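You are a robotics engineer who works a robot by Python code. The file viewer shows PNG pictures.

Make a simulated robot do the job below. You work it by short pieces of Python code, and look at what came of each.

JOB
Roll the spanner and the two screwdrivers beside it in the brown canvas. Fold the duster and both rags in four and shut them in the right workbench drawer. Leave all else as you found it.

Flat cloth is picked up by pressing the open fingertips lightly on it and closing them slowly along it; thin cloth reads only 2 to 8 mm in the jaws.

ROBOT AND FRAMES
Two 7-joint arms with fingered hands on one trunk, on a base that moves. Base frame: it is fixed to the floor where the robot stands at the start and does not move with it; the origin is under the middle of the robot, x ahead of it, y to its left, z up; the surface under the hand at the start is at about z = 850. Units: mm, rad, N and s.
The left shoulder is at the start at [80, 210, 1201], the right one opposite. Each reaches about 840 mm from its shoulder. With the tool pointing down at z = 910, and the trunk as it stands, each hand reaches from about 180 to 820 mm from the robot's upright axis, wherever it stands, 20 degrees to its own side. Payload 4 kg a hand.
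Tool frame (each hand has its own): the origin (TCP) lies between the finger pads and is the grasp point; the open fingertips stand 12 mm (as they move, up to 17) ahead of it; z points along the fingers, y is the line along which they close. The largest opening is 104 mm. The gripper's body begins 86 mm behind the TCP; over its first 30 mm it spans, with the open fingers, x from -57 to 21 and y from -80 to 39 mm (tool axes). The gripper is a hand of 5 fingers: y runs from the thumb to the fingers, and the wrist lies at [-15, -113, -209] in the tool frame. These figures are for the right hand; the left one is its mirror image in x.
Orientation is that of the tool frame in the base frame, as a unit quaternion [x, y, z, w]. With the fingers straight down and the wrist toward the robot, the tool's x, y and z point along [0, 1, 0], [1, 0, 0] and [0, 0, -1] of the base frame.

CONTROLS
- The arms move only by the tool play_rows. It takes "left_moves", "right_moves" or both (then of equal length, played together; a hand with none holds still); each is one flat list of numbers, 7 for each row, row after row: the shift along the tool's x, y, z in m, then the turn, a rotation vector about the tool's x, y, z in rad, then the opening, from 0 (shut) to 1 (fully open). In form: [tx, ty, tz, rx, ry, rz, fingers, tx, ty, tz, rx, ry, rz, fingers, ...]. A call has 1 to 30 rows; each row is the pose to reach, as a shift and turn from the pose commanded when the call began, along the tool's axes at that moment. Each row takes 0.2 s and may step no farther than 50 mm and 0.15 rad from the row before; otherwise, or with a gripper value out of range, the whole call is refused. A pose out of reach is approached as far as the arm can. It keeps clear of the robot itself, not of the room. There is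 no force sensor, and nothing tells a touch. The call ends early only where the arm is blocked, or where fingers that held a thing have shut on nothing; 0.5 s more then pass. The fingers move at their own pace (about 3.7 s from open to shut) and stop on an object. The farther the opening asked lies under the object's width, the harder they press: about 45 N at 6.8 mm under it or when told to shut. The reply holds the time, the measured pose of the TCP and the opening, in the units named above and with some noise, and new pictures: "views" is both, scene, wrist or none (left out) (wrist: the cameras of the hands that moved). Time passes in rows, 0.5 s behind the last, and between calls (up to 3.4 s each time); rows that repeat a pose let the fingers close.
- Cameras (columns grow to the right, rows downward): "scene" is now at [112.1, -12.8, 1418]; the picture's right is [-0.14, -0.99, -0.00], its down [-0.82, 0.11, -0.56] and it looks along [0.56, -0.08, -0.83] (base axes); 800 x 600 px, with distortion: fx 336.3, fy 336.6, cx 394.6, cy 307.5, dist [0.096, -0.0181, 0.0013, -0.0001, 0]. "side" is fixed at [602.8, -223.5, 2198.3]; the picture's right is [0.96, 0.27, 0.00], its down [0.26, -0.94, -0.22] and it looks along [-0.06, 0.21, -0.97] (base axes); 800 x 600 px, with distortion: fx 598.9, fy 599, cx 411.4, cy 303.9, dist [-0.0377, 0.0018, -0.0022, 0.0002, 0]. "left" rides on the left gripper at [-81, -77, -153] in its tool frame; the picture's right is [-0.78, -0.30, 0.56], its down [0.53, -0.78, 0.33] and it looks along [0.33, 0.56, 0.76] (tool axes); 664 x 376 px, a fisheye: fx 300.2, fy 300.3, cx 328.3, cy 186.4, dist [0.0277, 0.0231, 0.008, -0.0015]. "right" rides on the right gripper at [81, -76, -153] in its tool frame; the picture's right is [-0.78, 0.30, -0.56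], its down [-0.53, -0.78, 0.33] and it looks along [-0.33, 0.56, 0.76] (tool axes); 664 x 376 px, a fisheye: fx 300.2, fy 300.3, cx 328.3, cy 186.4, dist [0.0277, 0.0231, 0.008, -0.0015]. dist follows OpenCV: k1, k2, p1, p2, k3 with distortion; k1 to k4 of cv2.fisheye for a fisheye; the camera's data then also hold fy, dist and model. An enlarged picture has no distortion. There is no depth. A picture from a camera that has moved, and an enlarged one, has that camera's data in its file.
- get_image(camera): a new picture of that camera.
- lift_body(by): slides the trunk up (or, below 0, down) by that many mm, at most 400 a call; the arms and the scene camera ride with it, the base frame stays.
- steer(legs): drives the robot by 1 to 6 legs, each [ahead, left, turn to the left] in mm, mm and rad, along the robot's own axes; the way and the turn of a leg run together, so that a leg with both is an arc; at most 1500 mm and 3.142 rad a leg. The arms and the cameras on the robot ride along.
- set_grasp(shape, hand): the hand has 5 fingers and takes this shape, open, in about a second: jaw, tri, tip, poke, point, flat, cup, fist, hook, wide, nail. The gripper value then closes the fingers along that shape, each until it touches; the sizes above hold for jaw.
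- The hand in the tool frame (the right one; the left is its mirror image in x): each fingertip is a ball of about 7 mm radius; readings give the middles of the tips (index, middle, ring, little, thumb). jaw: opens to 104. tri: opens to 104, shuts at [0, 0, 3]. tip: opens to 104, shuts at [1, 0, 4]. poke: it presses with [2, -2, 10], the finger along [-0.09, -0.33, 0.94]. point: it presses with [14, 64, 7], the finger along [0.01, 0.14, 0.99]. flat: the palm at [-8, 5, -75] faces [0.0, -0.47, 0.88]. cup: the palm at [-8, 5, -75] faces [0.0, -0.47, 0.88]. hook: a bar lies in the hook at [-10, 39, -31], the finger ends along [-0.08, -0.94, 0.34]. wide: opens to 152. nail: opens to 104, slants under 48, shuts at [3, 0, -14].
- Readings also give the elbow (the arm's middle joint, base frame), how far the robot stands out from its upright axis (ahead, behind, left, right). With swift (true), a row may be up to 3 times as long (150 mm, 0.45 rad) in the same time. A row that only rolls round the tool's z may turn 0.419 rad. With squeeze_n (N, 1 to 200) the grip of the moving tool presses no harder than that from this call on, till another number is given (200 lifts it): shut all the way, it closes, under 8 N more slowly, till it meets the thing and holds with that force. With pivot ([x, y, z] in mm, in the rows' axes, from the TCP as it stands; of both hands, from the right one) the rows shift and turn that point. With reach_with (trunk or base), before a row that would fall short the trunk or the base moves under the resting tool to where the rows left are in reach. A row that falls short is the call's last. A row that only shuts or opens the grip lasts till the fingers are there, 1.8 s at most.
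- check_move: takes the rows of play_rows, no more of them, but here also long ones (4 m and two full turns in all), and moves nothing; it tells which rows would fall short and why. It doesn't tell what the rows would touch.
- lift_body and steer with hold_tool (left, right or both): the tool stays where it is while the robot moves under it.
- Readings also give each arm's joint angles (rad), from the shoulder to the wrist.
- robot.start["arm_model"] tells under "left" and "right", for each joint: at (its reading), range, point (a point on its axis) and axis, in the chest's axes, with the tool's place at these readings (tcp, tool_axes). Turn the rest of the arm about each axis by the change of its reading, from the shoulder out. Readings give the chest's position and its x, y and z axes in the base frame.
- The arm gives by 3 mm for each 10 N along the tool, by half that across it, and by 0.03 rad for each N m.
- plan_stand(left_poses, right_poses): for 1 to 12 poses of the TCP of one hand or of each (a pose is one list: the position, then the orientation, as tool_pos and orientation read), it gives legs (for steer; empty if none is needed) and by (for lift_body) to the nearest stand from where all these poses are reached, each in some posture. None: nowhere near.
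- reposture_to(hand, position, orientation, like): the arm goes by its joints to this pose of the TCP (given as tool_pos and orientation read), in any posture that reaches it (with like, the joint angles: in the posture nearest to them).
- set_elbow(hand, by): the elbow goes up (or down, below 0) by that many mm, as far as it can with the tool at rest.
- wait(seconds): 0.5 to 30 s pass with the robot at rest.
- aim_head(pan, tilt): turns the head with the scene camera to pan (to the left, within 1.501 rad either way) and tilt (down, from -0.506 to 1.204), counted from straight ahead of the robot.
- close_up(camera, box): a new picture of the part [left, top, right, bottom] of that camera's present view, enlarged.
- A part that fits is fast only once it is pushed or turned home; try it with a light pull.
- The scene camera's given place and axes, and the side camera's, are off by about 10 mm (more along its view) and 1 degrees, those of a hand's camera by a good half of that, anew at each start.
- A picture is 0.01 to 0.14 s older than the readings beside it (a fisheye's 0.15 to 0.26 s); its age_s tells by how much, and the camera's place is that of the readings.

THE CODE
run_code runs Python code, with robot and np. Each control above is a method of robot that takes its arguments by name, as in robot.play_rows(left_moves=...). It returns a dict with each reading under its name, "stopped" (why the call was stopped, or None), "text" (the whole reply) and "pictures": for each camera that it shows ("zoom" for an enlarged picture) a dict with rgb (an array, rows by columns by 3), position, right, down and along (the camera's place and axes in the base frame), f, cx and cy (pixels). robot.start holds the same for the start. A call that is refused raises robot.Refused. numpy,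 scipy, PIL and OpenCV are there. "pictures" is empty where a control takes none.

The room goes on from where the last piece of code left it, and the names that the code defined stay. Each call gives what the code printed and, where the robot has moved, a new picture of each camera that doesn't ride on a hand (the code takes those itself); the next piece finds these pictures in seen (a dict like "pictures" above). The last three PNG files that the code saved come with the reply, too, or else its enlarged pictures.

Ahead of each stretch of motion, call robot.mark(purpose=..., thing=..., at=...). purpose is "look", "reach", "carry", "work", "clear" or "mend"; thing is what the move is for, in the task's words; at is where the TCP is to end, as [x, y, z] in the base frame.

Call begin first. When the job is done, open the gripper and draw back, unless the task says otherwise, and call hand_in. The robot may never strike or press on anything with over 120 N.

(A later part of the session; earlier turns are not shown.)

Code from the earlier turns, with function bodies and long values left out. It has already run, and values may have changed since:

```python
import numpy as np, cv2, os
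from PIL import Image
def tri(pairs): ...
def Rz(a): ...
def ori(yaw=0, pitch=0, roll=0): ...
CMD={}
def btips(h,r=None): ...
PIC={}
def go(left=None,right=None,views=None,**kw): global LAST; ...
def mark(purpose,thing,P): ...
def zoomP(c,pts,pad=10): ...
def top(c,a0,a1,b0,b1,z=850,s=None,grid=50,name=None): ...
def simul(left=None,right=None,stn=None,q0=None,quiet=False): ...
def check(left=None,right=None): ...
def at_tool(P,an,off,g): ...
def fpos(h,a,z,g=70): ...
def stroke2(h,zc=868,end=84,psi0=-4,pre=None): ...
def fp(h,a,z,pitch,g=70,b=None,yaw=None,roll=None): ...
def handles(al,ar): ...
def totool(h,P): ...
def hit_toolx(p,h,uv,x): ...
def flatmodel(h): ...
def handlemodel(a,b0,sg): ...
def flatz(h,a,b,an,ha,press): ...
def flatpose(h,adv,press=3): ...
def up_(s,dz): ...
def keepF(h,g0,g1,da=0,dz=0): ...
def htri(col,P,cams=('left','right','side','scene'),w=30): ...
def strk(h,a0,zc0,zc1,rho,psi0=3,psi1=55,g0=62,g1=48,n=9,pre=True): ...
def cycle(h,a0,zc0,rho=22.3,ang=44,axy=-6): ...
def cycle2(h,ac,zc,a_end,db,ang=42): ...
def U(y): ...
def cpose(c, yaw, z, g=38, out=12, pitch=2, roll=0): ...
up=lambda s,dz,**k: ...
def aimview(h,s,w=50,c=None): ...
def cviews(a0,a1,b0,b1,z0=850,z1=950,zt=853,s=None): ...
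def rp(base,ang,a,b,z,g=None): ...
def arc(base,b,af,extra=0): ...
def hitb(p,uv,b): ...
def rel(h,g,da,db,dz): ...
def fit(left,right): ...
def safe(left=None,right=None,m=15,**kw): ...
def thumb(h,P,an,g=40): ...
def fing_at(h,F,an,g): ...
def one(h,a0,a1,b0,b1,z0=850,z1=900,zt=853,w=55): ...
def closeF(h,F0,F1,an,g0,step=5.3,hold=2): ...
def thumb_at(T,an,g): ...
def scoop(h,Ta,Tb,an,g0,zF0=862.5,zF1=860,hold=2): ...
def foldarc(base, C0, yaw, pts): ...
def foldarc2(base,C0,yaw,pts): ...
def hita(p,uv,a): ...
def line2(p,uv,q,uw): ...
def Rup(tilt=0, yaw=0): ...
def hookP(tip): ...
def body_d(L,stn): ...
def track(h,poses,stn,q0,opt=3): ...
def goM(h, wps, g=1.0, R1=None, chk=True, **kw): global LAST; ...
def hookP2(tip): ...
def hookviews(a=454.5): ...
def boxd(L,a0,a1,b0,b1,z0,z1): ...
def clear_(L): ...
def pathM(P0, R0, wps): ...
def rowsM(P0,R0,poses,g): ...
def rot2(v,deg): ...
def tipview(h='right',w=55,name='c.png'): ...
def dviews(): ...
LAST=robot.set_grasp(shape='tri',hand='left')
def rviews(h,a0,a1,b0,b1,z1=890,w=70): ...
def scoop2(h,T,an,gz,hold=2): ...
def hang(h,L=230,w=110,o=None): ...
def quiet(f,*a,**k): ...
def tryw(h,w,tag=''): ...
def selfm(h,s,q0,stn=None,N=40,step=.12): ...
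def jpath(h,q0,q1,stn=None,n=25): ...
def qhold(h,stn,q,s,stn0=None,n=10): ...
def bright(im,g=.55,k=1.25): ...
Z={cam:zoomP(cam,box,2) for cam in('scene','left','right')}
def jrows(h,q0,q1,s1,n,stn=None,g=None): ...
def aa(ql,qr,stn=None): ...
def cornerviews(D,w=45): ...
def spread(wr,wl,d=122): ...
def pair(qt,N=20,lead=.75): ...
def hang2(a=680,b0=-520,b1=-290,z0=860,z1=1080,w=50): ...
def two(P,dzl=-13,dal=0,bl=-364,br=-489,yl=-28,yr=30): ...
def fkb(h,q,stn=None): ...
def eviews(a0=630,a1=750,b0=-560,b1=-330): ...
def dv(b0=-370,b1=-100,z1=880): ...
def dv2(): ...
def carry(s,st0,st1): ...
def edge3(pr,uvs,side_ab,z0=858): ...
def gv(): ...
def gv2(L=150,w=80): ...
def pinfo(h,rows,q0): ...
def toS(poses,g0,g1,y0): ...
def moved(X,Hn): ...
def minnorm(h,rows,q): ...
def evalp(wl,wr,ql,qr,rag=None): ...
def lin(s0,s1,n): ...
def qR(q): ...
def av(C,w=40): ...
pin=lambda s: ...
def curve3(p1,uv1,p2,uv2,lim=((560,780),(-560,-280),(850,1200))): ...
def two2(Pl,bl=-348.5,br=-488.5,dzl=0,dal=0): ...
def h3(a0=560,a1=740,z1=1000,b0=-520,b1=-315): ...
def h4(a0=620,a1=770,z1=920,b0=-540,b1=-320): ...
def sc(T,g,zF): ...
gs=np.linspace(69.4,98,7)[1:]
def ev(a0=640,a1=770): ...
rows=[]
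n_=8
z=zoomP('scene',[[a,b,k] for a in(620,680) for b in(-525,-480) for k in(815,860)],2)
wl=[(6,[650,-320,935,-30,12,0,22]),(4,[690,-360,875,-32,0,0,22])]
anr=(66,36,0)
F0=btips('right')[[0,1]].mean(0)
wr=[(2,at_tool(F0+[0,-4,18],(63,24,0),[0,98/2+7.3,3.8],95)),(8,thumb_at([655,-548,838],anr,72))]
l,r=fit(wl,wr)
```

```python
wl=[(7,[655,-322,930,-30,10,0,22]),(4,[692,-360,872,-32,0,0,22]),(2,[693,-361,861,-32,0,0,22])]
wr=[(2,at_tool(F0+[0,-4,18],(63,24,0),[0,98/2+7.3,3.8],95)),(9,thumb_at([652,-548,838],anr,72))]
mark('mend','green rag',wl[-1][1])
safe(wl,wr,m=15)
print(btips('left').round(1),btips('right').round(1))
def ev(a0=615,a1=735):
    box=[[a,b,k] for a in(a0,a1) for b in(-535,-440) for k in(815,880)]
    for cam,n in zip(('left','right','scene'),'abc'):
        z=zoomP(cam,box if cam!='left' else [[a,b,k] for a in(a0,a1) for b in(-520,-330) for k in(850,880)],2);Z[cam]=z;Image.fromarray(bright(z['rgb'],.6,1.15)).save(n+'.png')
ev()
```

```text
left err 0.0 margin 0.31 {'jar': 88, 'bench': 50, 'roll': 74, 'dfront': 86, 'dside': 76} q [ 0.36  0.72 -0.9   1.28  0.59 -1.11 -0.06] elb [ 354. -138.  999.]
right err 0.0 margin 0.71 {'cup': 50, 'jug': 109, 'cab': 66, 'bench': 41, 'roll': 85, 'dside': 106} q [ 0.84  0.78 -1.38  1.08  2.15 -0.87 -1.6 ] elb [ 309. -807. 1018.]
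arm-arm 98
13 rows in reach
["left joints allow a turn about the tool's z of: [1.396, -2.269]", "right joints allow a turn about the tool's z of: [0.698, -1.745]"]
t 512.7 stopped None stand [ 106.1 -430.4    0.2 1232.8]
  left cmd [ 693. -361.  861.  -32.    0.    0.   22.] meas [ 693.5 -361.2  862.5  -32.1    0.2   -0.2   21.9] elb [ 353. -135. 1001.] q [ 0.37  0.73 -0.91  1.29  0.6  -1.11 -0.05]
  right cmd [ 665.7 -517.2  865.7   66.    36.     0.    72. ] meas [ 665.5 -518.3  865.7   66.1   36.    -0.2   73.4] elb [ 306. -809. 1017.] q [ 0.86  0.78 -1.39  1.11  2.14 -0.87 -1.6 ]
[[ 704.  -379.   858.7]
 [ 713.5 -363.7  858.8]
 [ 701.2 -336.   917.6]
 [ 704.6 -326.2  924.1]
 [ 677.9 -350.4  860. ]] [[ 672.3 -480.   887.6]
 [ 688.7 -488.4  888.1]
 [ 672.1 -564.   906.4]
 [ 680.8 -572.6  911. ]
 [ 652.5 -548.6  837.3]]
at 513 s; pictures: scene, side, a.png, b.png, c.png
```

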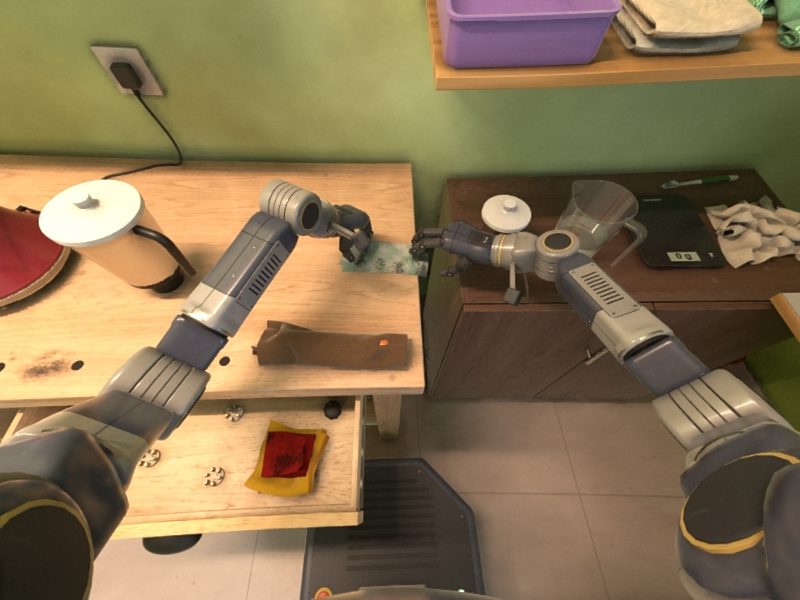

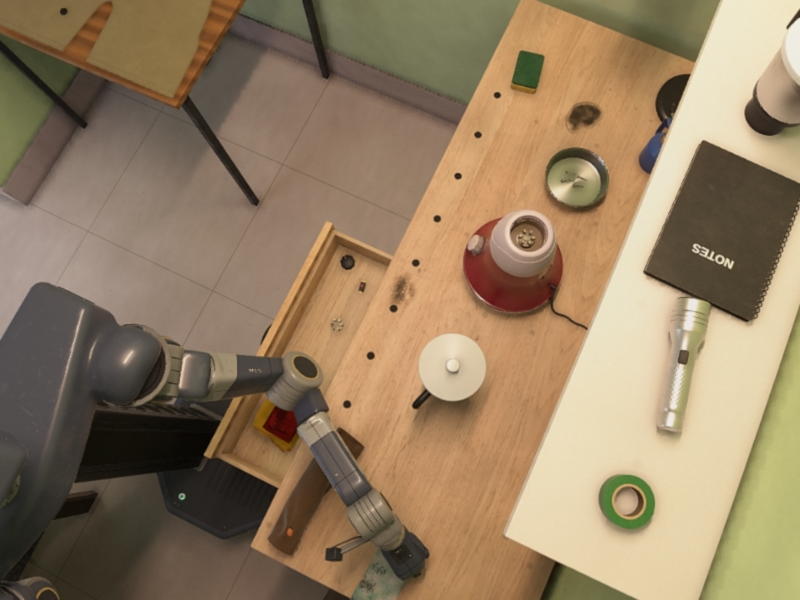

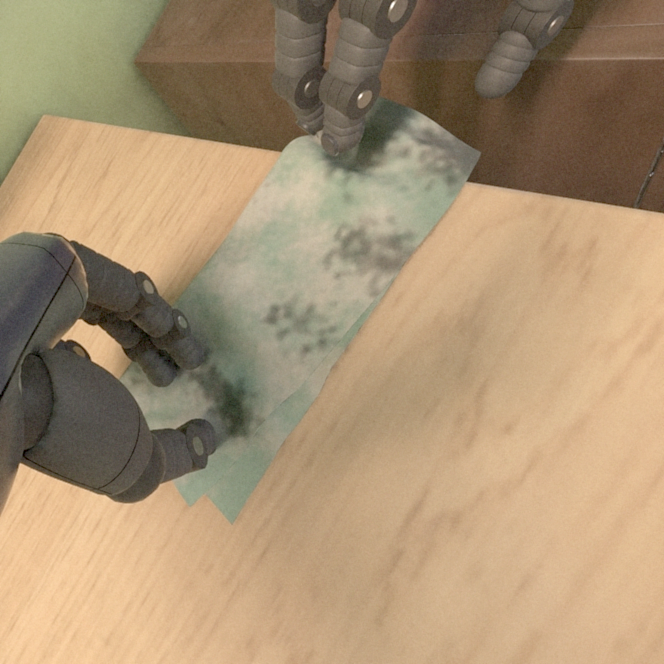

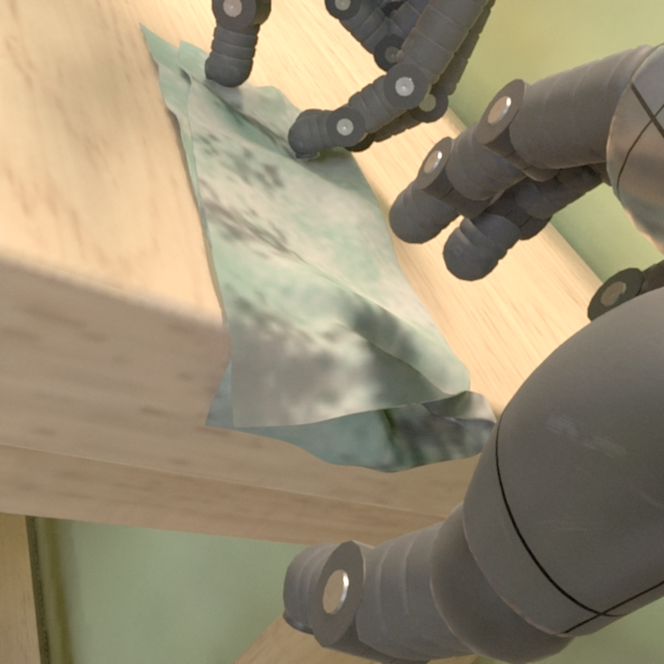

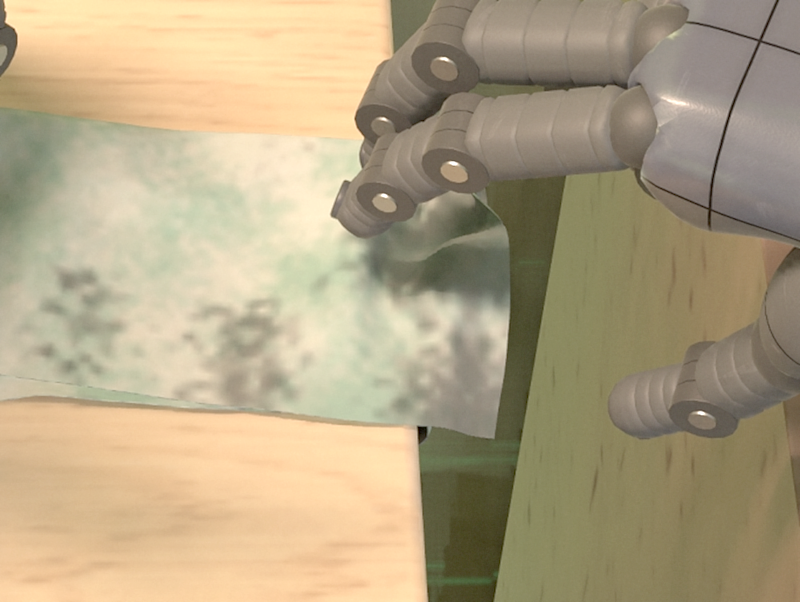

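```python
safe(left=[(4,[695,-347,860.7,-32,0,0,22])],m=15)
print(btips('left').round(1));ev()
```

```text
left err 0.0 margin 0.9 {'jar': 109, 'bench': 50, 'roll': 75, 'dside': 77} q [ 0.4   0.72 -0.91  1.28  0.61 -1.11 -0.09] elb [ 352. -131. 1000.]
right err 0 margin 0.72 {'cup': 52, 'jug': 111, 'cab': 67, 'bench': 72} q [ 0.86  0.78 -1.39  1.11  2.14 -0.87 -1.6 ] elb [ 306. -810. 1018.]
arm-arm 102
4 rows in reach
["left joints allow a turn about the tool's z of: [1.396, -2.269]"]
t 514.0 stopped None stand [ 106.  -430.6    0.2 1232.7]
  left cmd [ 695.  -347.   860.7  -32.     0.     0.    22. ] meas [ 695.2 -348.1  862.5  -32.2    0.2   -0.2   21.9] elb [ 349. -131. 1000.] q [ 0.4   0.72 -0.9   1.29  0.62 -1.11 -0.09]
  right cmd [ 665.7 -517.2  865.7   66.    36.     0.    72. ] meas [ 665.6 -518.5  865.5   66.1   36.    -0.2   73.4] elb [ 306. -809. 1017.] q [ 0.86  0.78 -1.39  1.11  2.14 -0.87 -1.6 ]
[[ 705.6 -365.9  858.7]
 [ 715.2 -350.7  858.8]
 [ 702.9 -322.9  917.6]
 [ 706.4 -313.1  924.1]
 [ 680.  -338.4  859.7]]
at 514 s; pictures: scene, side, a.png, b.png, c.png
```

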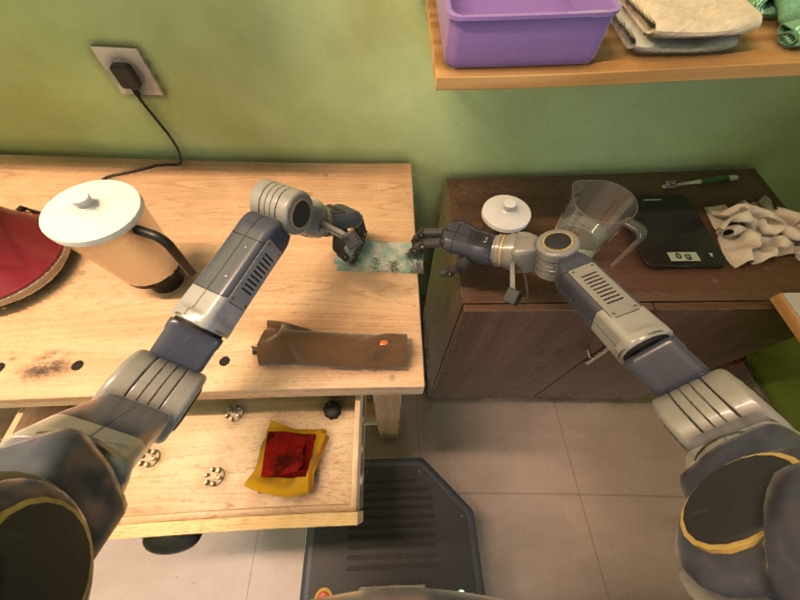

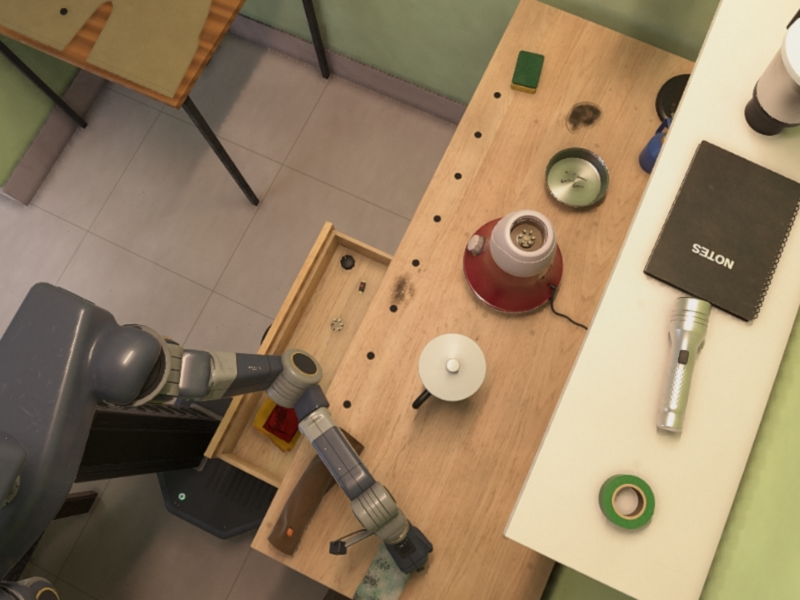

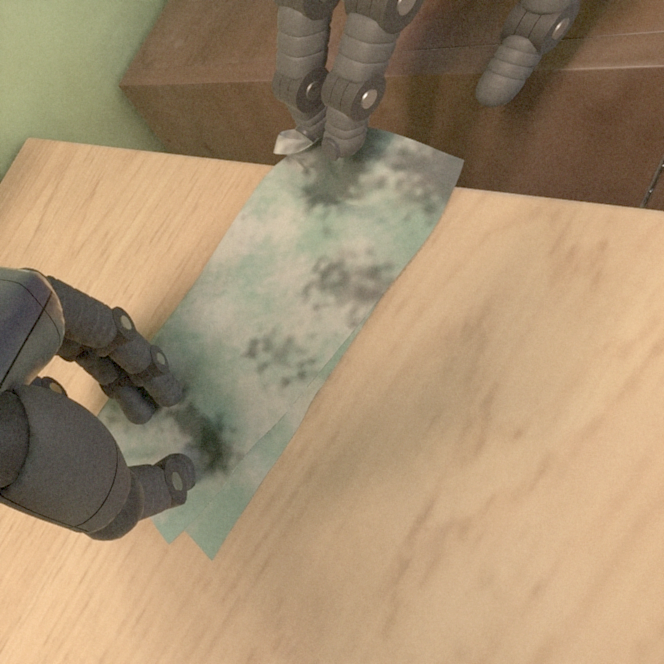

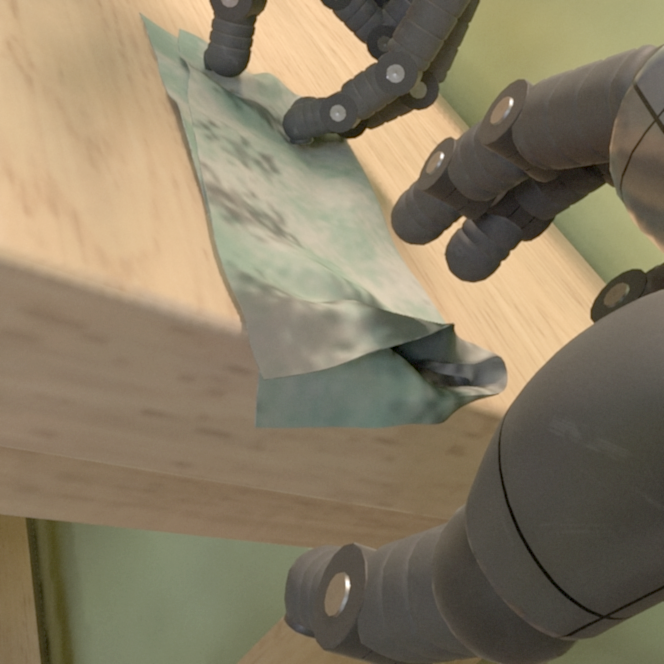

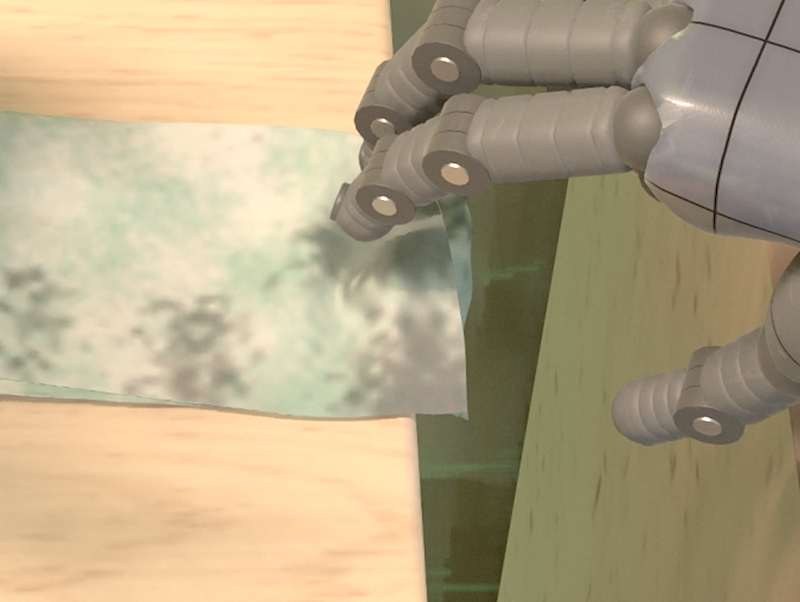

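```python
R,S,L=Z['right'],Z['scene'],Z['left']
print('D',tri([(R,(257,427)),(S,(468,419))]));print('C',tri([(R,(261,378)),(S,(466,413)),(L,(464,160))]))
print('IP pin',tri([(R,(337,594)),(S,(707,427))]),btips('right')[4].round(1))
lim=((600,760),(-540,-440),(810,900))
_=curve3(R,[(300,426),(350,426),(400,427),(440,421),(470,402)],S,[(468,419),(466,370),(467,325),(472,280),(471,240),(467,197)],lim)
_=curve3(R,[(300,373),(350,361),(400,345),(430,335),(453,324)],S,[(466,413),(465,370),(462,320),(455,270),(446,230),(438,198)],lim)
print('spine end',tri([(R,(503,372)),(L,(274,152))]))
```

```text
D (array([ 651.6, -506.9,  833.8]), [0.5, 0.5])
C (array([ 645.2, -504.7,  845.4]), [0.3, 0.6, 0.4])
IP pin (array([ 636.5, -560.5,  850.6]), [0.5, 0.5]) [ 652.6 -548.8  837.1]
(300, 426) [ 663. -507.  837.] 0.4
(350, 426) [ 675. -508.  841.] 0.8
(400, 427) [ 688. -509.  846.] 0.5
(440, 421) [ 699. -509.  851.] 0.6
(470, 402) [ 702. -509.  859.] 13.6
(300, 373) [ 653. -505.  850.] 0.5
(350, 361) [ 663. -504.  857.] 0.6
(400, 345) [ 675. -502.  864.] 0.4
(430, 335) [ 683. -501.  868.] 0.6
(453, 324) [ 688. -499.  873.] 3.7
spine end (array([ 724.6, -492.6,  859.7]), [2.7, 2.7])
at 514 s; pictures: none, as the robot has not moved
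```

```python
an=(66,36,0)
path=[(660,-538,829,72),(670,-522,821.5,72),(678,-507,819.5,72),(681,-499.5,820,72)]
G=np.arange(67.7,21,-4.2);zT=np.interp(G,[22,32,42,52,63,72],[853.5,848,842,836,828,820]);bT=np.interp(G,[22,32,42,52,63,72],[-499,-500.5,-502,-502.5,-501.5,-499.5])
path+=[(681,b,z,g) for b,z,g in zip(bT,zT,G)]
rows=np.array([thumb_at(p[:3],an,p[3]) for p in path])
mark('reach','green rag',rows[-1])
safe(right=rows,m=15)
print(btips('right').round(1));ev()
```

```text
left err 0 margin 0.9 {'jar': 110, 'bench': 54, 'roll': 75, 'dside': 81} q [ 0.4   0.72 -0.9   1.29  0.62 -1.11 -0.09] elb [ 352. -131. 1000.]
right err 0.0 margin 0.65 {'cup': 45, 'jug': 109, 'cab': 67, 'bench': 37, 'roll': 94, 'dside': 109} q [ 0.7   0.81 -1.33  1.01  2.18 -0.82 -1.61] elb [ 335. -791. 1023.]
arm-arm 59
16 rows in reach
["right joints allow a turn about the tool's z of: [1.222, -1.745]"]
t 517.7 stopped None stand [ 106.  -430.5    0.2 1232. ]
  left cmd [ 695.  -347.   860.7  -32.     0.     0.    22. ] meas [ 695.5 -348.2  862.5  -32.1    0.2   -0.2   22.1] elb [ 350. -130. 1000.] q [ 0.39  0.73 -0.9   1.29  0.62 -1.11 -0.09]
  right cmd [ 686.4 -486.9  866.3   66.    36.     0.    21.5] meas [ 686.8 -488.6  866.2   66.1   36.    -0.2   24.3] elb [ 333. -793. 1021.] q [ 0.72  0.8  -1.34  1.03  2.16 -0.82 -1.6 ]
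[[ 685.4 -467.8  874.9]
 [ 702.5 -475.6  874.4]
 [ 693.5 -534.3  906.9]
 [ 702.2 -542.9  911.5]
 [ 681.8 -499.7  853.2]]
at 518 s; pictures: scene, side, a.png, b.png, c.png
```

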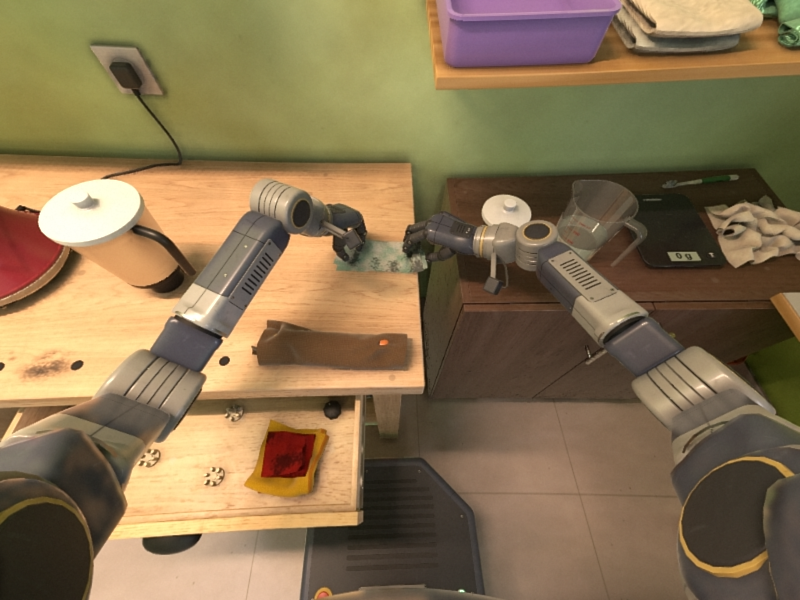

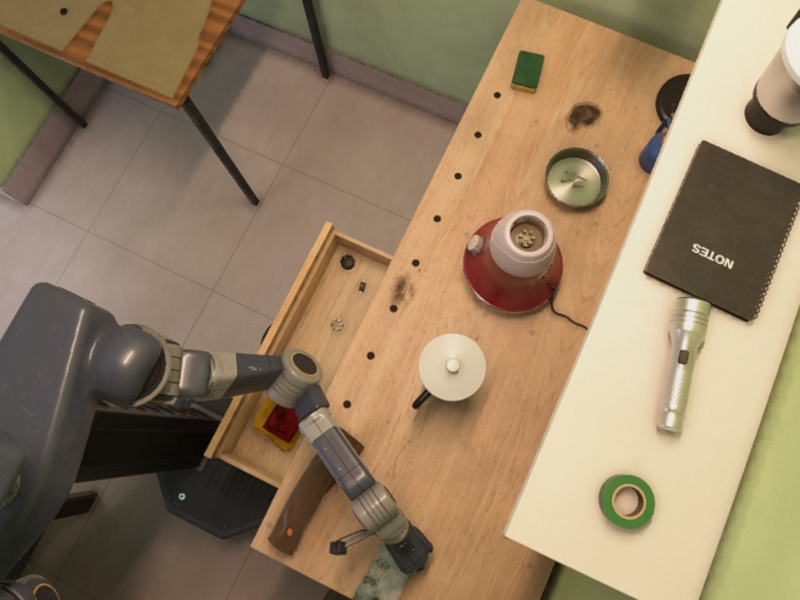

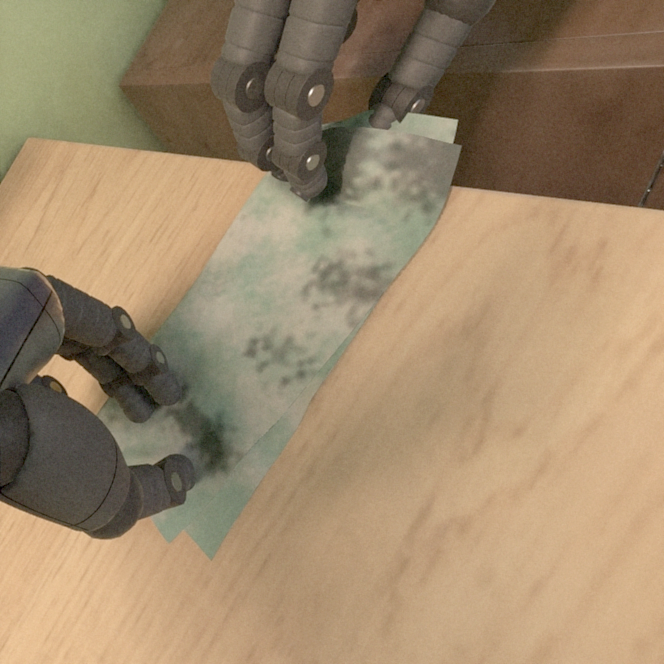

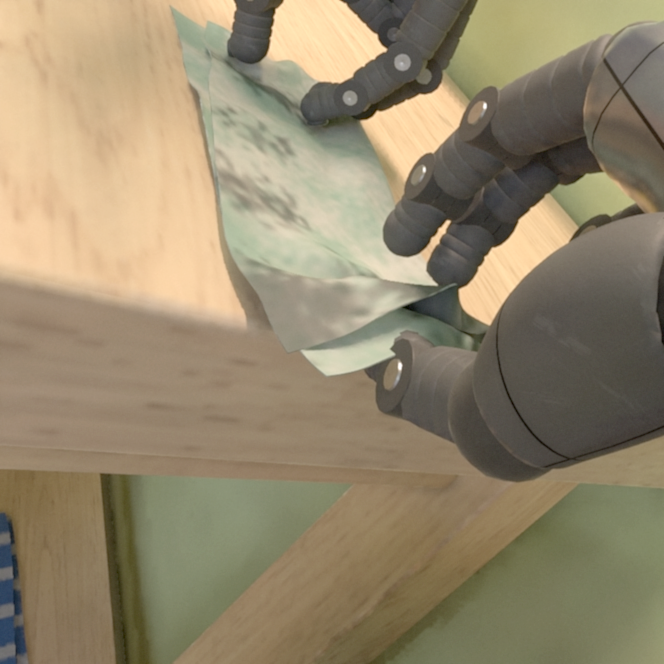

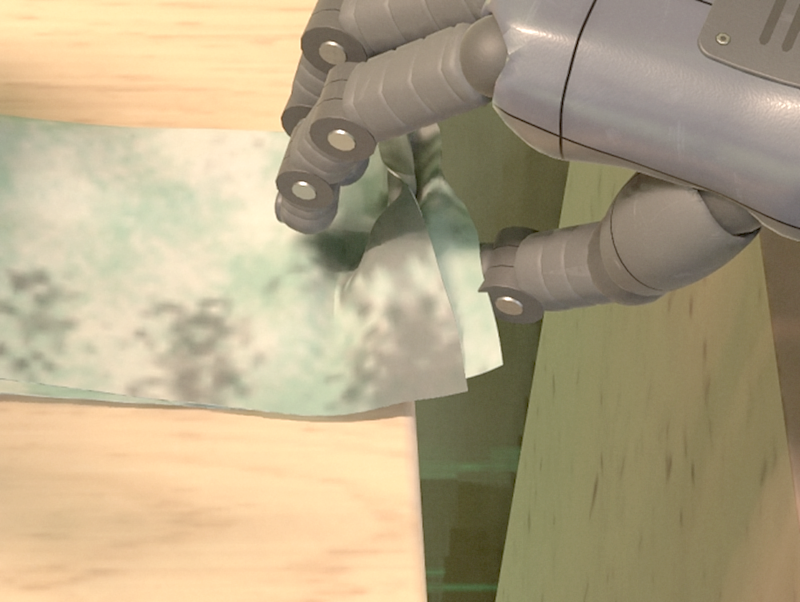

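```python
rows=[at_tool([a,b,z],an,[0,-max(g,4)/2-7.5,2.6],g) for a,b,z,g in [(682,-496.5,855.5,17.3),(683,-494,857.5,13),(683.5,-492,859,8),(684,-490.5,860,0),(684,-490.5,860,0),(684,-490.5,860,0)]]
go(right=np.array(rows),squeeze_n=8)
print(btips('right').round(1),LAST['right_fingertips']);ev()
```

```text
["right joints allow a turn about the tool's z of: [1.222, -1.745]"]
t 519.4 stopped None stand [ 105.9 -431.1    0.2 1232. ]
  left cmd [ 695.  -347.   860.7  -32.     0.     0.    22. ] meas [ 695.6 -348.3  862.5  -32.1    0.1   -0.    22.1] elb [ 350. -130. 1000.] q [ 0.39  0.73 -0.9   1.29  0.62 -1.11 -0.09]
  right cmd [ 686.5 -484.9  867.7   66.    36.     0.     0. ] meas [ 687.4 -488.2  867.    66.2   35.8   -0.3   15.7] elb [ 334. -794. 1021.] q [ 0.72  0.81 -1.34  1.03  2.16 -0.81 -1.59]
[[ 684.7 -473.7  871.4]
 [ 700.4 -480.6  871.6]
 [ 693.  -535.2  912.9]
 [ 701.8 -544.   916.9]
 [ 683.3 -497.3  857. ]] [[8.3, 12.5, 3.5], [-8.9, 12.6, 3.4], [-24.5, -6.2, -60.9], [-36.1, -7.5, -66.7], [0.0, -14.0, 2.3]]
at 520 s; pictures: scene, side, a.png, b.png, c.png
```

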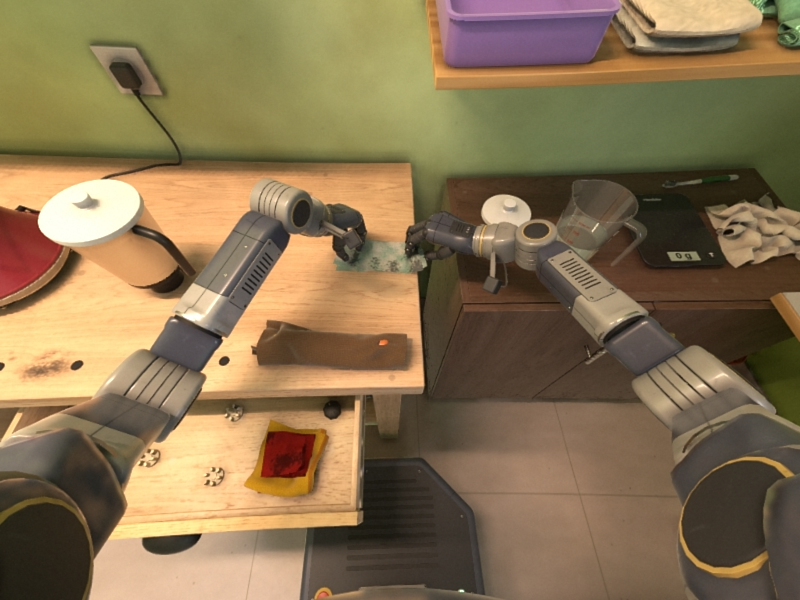

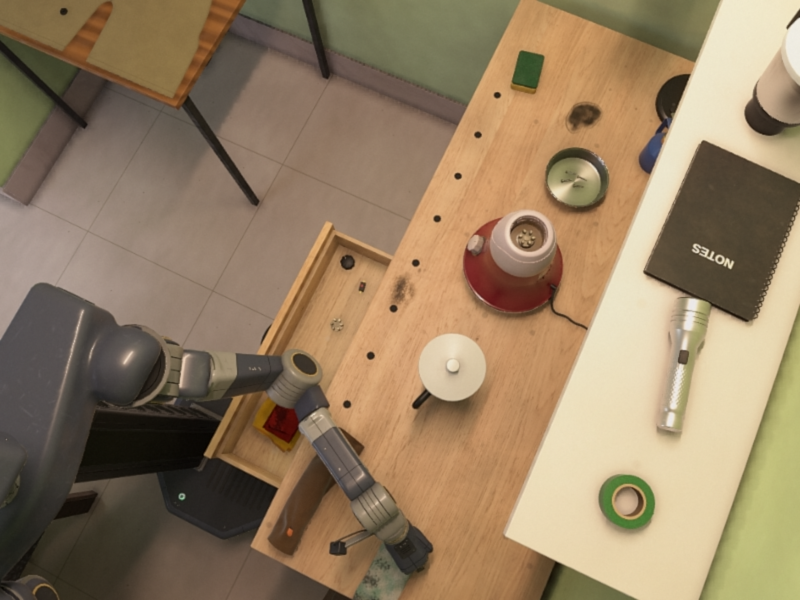

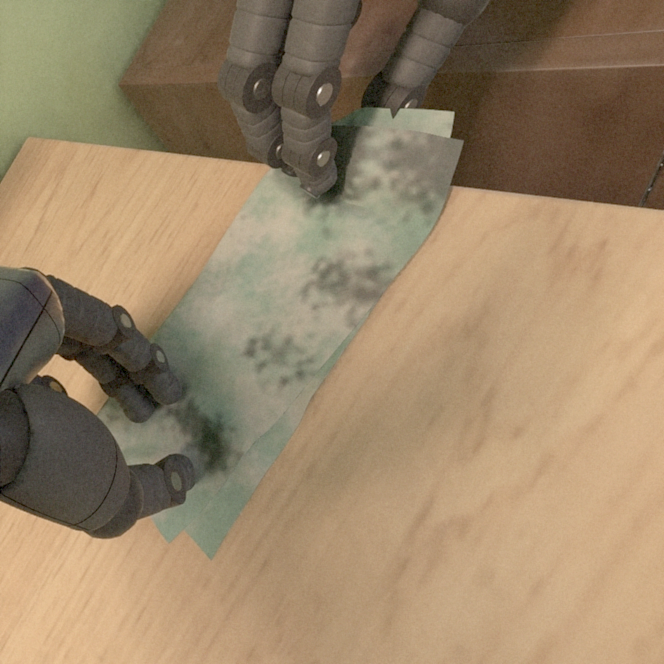

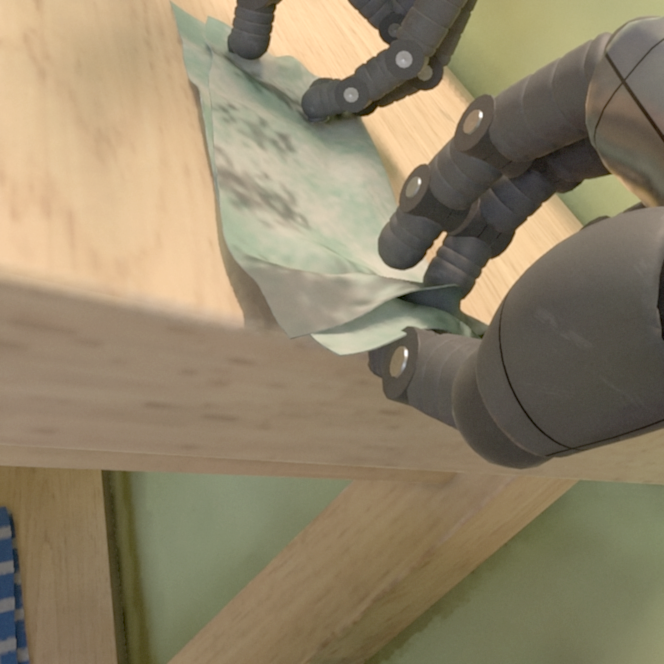

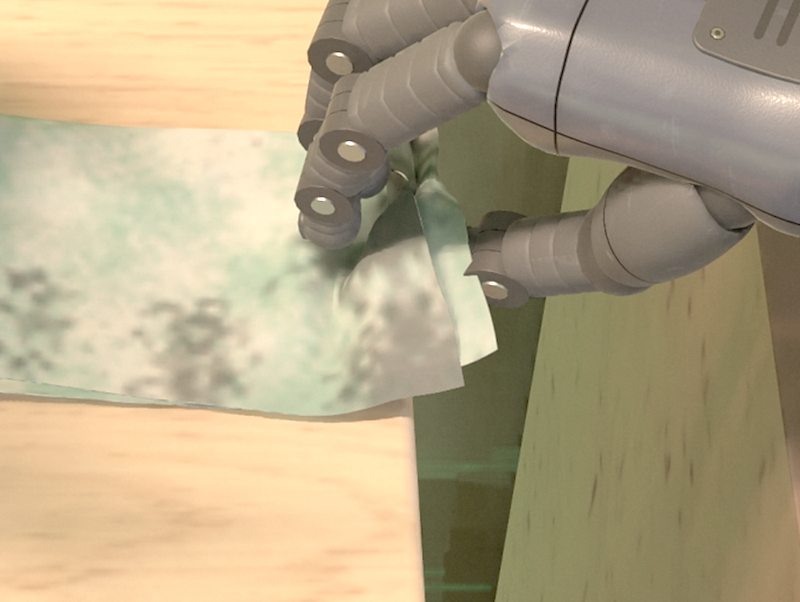

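```python
s=CMD['right'].copy();s[2]+=4;s[1]-=1
go(right=np.array([s,s,s]),squeeze_n=8)
print(btips('right').round(1),LAST['right_fingertips']);ev()
```

```text
["right joints allow a turn about the tool's z of: [1.222, -1.745]"]
t 520.3 stopped None stand [ 106.1 -430.5    0.2 1232. ]
  left cmd [ 695.  -347.   860.7  -32.     0.     0.    22. ] meas [ 695.6 -347.8  862.5  -32.1    0.2   -0.2   22.1] elb [ 350. -130. 1000.] q [ 0.39  0.73 -0.9   1.29  0.62 -1.11 -0.09]
  right cmd [ 686.5 -485.9  871.7   66.    36.     0.     0. ] meas [ 687.3 -487.2  871.4   66.1   36.    -0.2   12.4] elb [ 334. -795. 1022.] q [ 0.72  0.81 -1.34  1.04  2.16 -0.81 -1.58]
[[ 683.3 -474.1  875.5]
 [ 699.9 -481.   875.9]
 [ 693.1 -534.3  919.6]
 [ 702.5 -543.   923. ]
 [ 684.7 -492.1  866.1]] [[9.0, 10.8, 2.7], [-9.0, 11.3, 2.7], [-24.6, -4.6, -62.9], [-36.8, -5.9, -68.0], [0.4, -7.6, 1.0]]
at 520 s; pictures: scene, side, a.png, b.png, c.png
```

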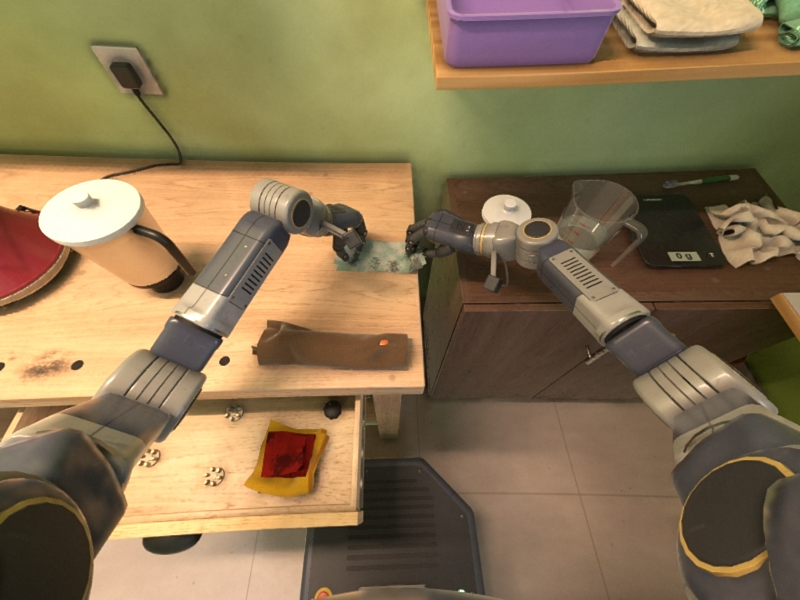

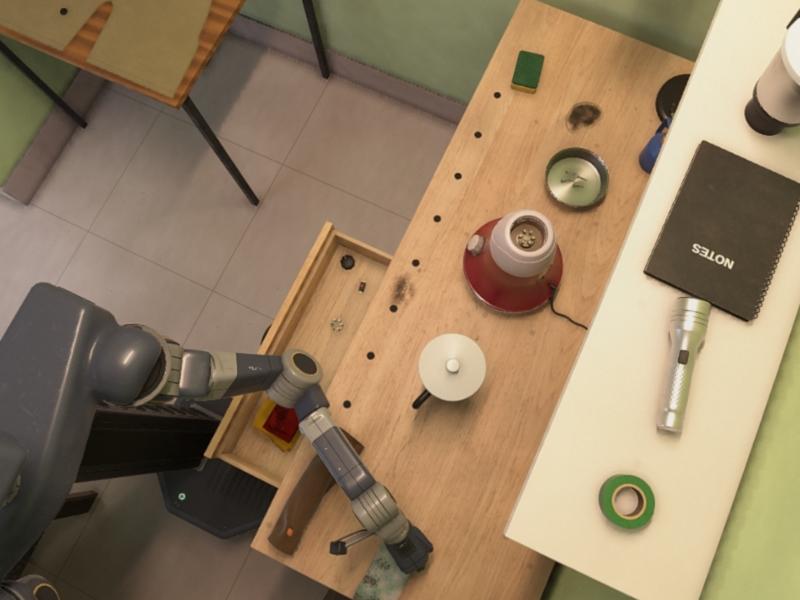

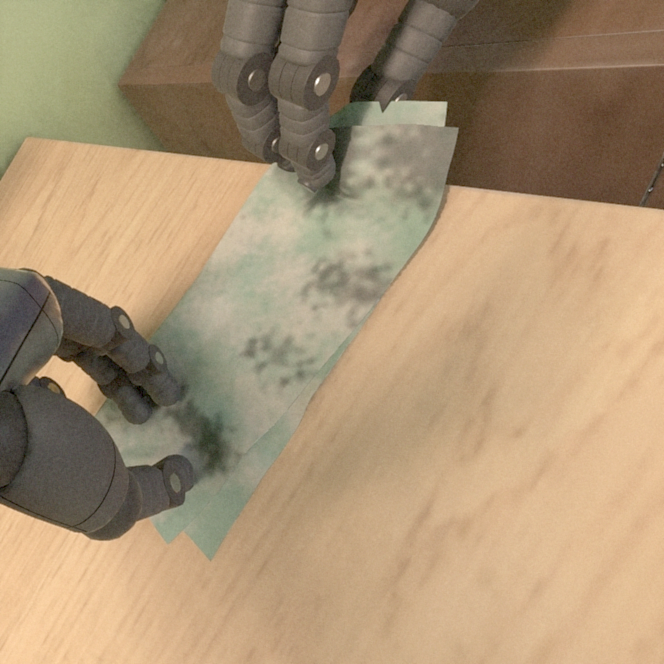

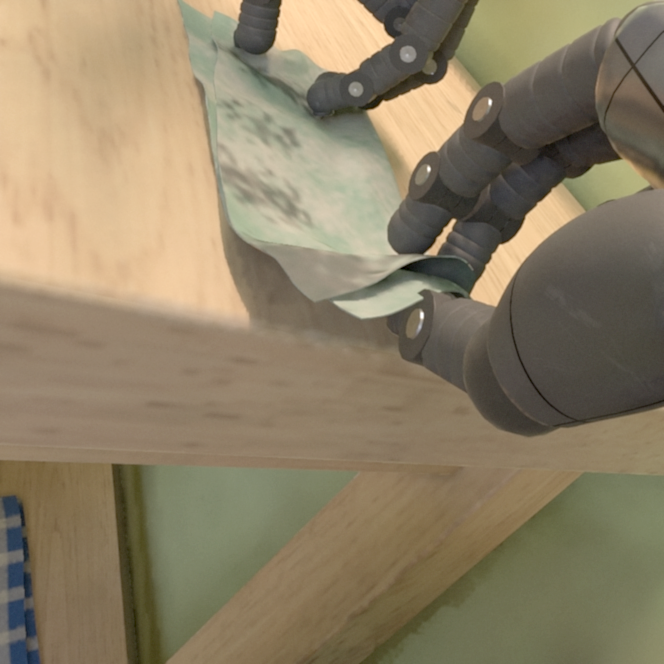

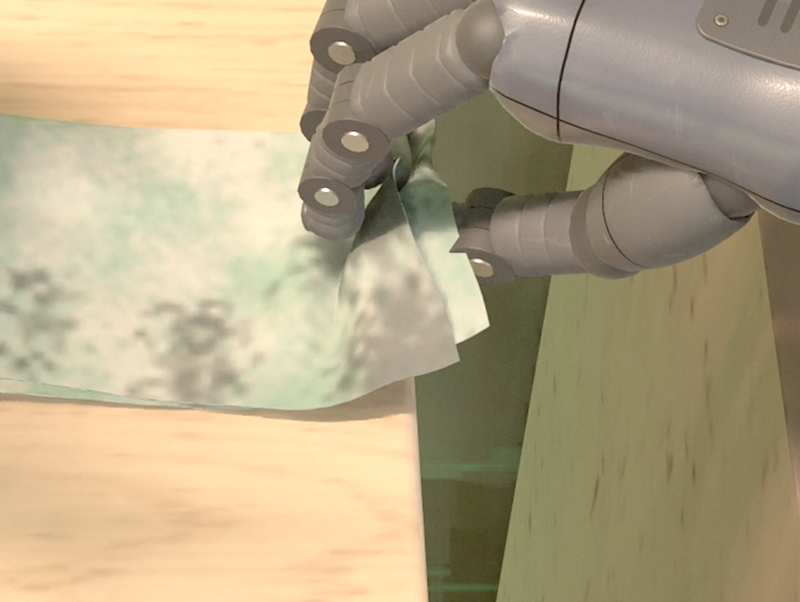

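```python
s=CMD['right'].copy();s[2]-=1
go(right=np.array([s]*6),squeeze_n=8)
print(btips('right').round(1),LAST['right_fingertips']);ev()
```

```text
["right joints allow a turn about the tool's z of: [1.222, -1.745]"]
t 521.6 stopped None stand [ 105.9 -430.4    0.2 1232. ]
  left cmd [ 695.  -347.   860.7  -32.     0.     0.    22. ] meas [ 695.6 -348.2  862.9  -32.1    0.3   -0.2   20.8] elb [ 350. -130. 1000.] q [ 0.39  0.73 -0.9   1.29  0.62 -1.11 -0.09]
  right cmd [ 686.5 -485.9  870.7   66.    36.     0.     0. ] meas [ 687.1 -486.8  870.8   66.1   36.    -0.2   12.2] elb [ 334. -794. 1022.] q [ 0.72  0.81 -1.34  1.04  2.16 -0.81 -1.58]
[[ 683.1 -473.7  874.9]
 [ 699.8 -481.3  875.9]
 [ 693.  -534.9  918.9]
 [ 702.1 -543.8  921.9]
 [ 684.5 -491.7  865.5]] [[9.0, 10.8, 2.7], [-9.3, 11.2, 1.9], [-25.1, -5.4, -63.3], [-37.0, -7.2, -68.3], [0.4, -7.6, 1.0]]
at 522 s; pictures: scene, side, a.png, b.png, c.png
```

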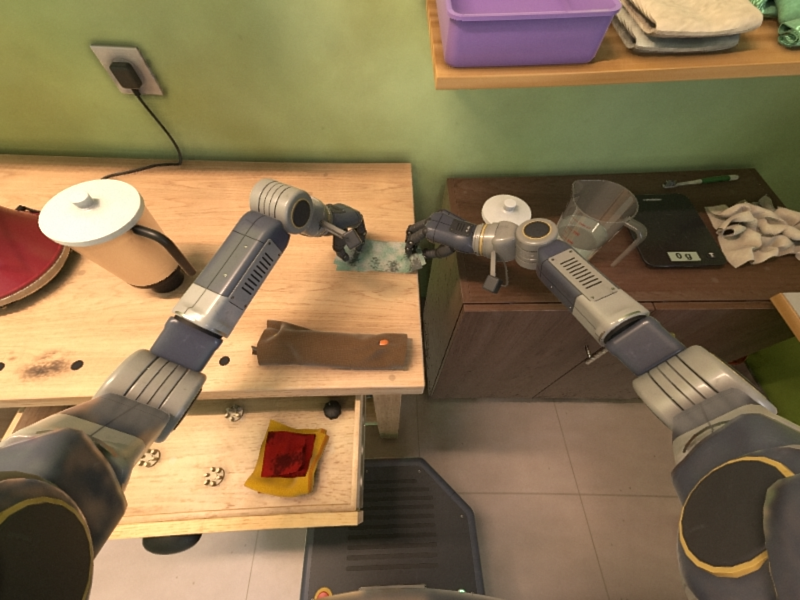

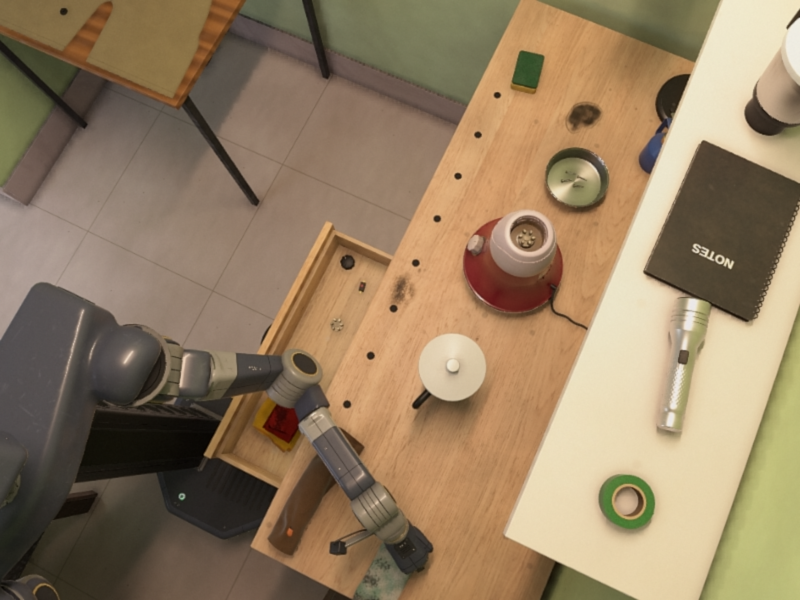

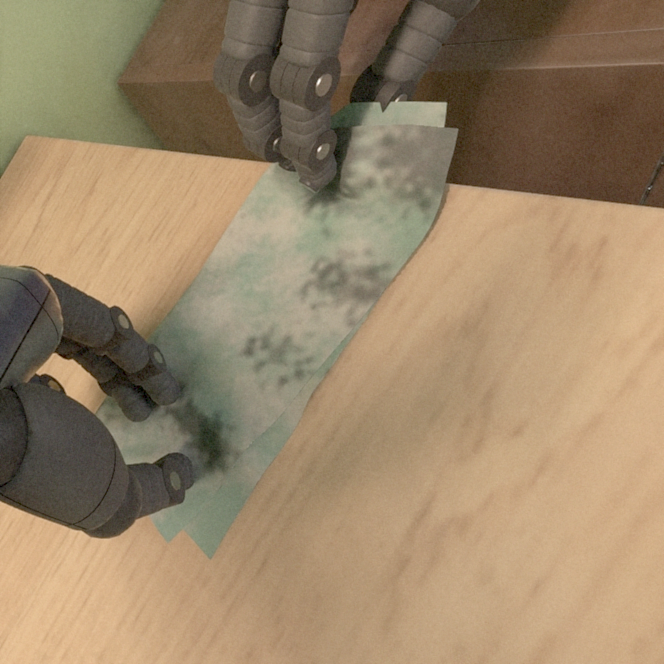

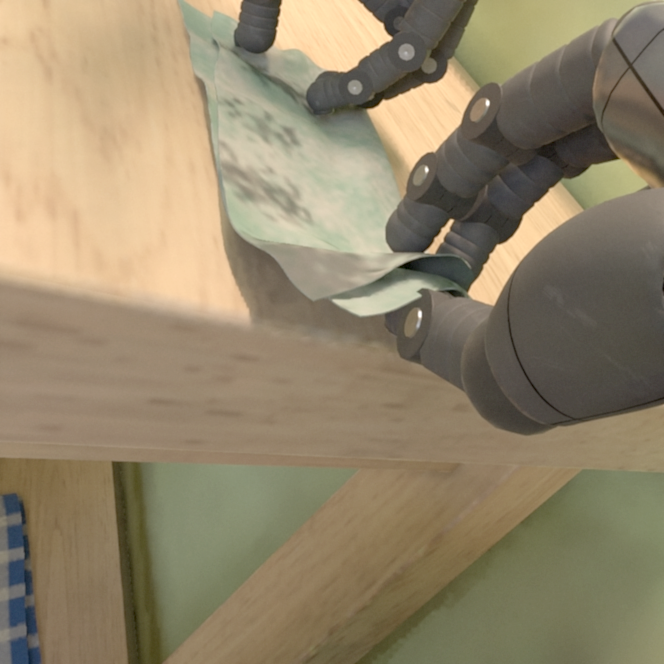

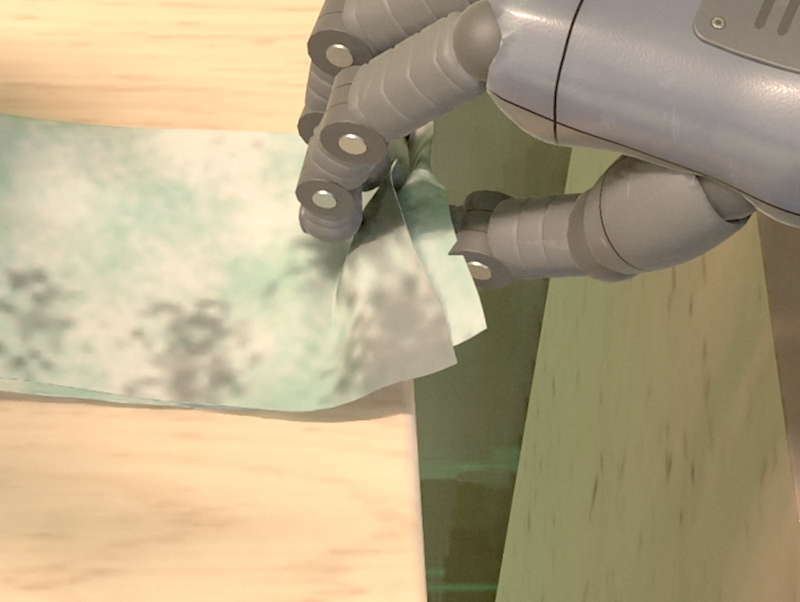

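```python
s=CMD['right'].copy();o=s.copy();o[6]=17
go(right=np.array([o,s,s,s]),squeeze_n=8)
print(btips('right').round(1),LAST['right_fingertips']);ev()
```

```text
["right joints allow a turn about the tool's z of: [1.222, -1.745]"]
t 524.5 stopped None stand [ 105.9 -430.4    0.2 1232. ]
  left cmd [ 695.  -347.   860.7  -32.     0.     0.    22. ] meas [ 695.4 -348.   862.8  -32.1    0.2   -0.2   20.5] elb [ 350. -130. 1000.] q [ 0.39  0.73 -0.9   1.29  0.62 -1.11 -0.09]
  right cmd [ 686.5 -485.9  870.7   66.    36.     0.     0. ] meas [ 687.1 -486.8  870.8   66.1   36.    -0.2    0. ] elb [ 334. -794. 1022.] q [ 0.72  0.81 -1.34  1.04  2.16 -0.81 -1.58]
[[ 679.5 -479.9  868.9]
 [ 697.9 -485.2  868.8]
 [ 692.3 -536.2  918.8]
 [ 702.4 -543.5  923.4]
 [ 685.3 -490.2  862.8]] [[9.8, 1.5, 3.4], [-9.2, 3.5, 5.1], [-25.0, -6.6, -64.0], [-37.2, -6.0, -69.3], [0.3, -7.8, 4.2]]
at 525 s; pictures: scene, side, a.png, b.png, c.png
```

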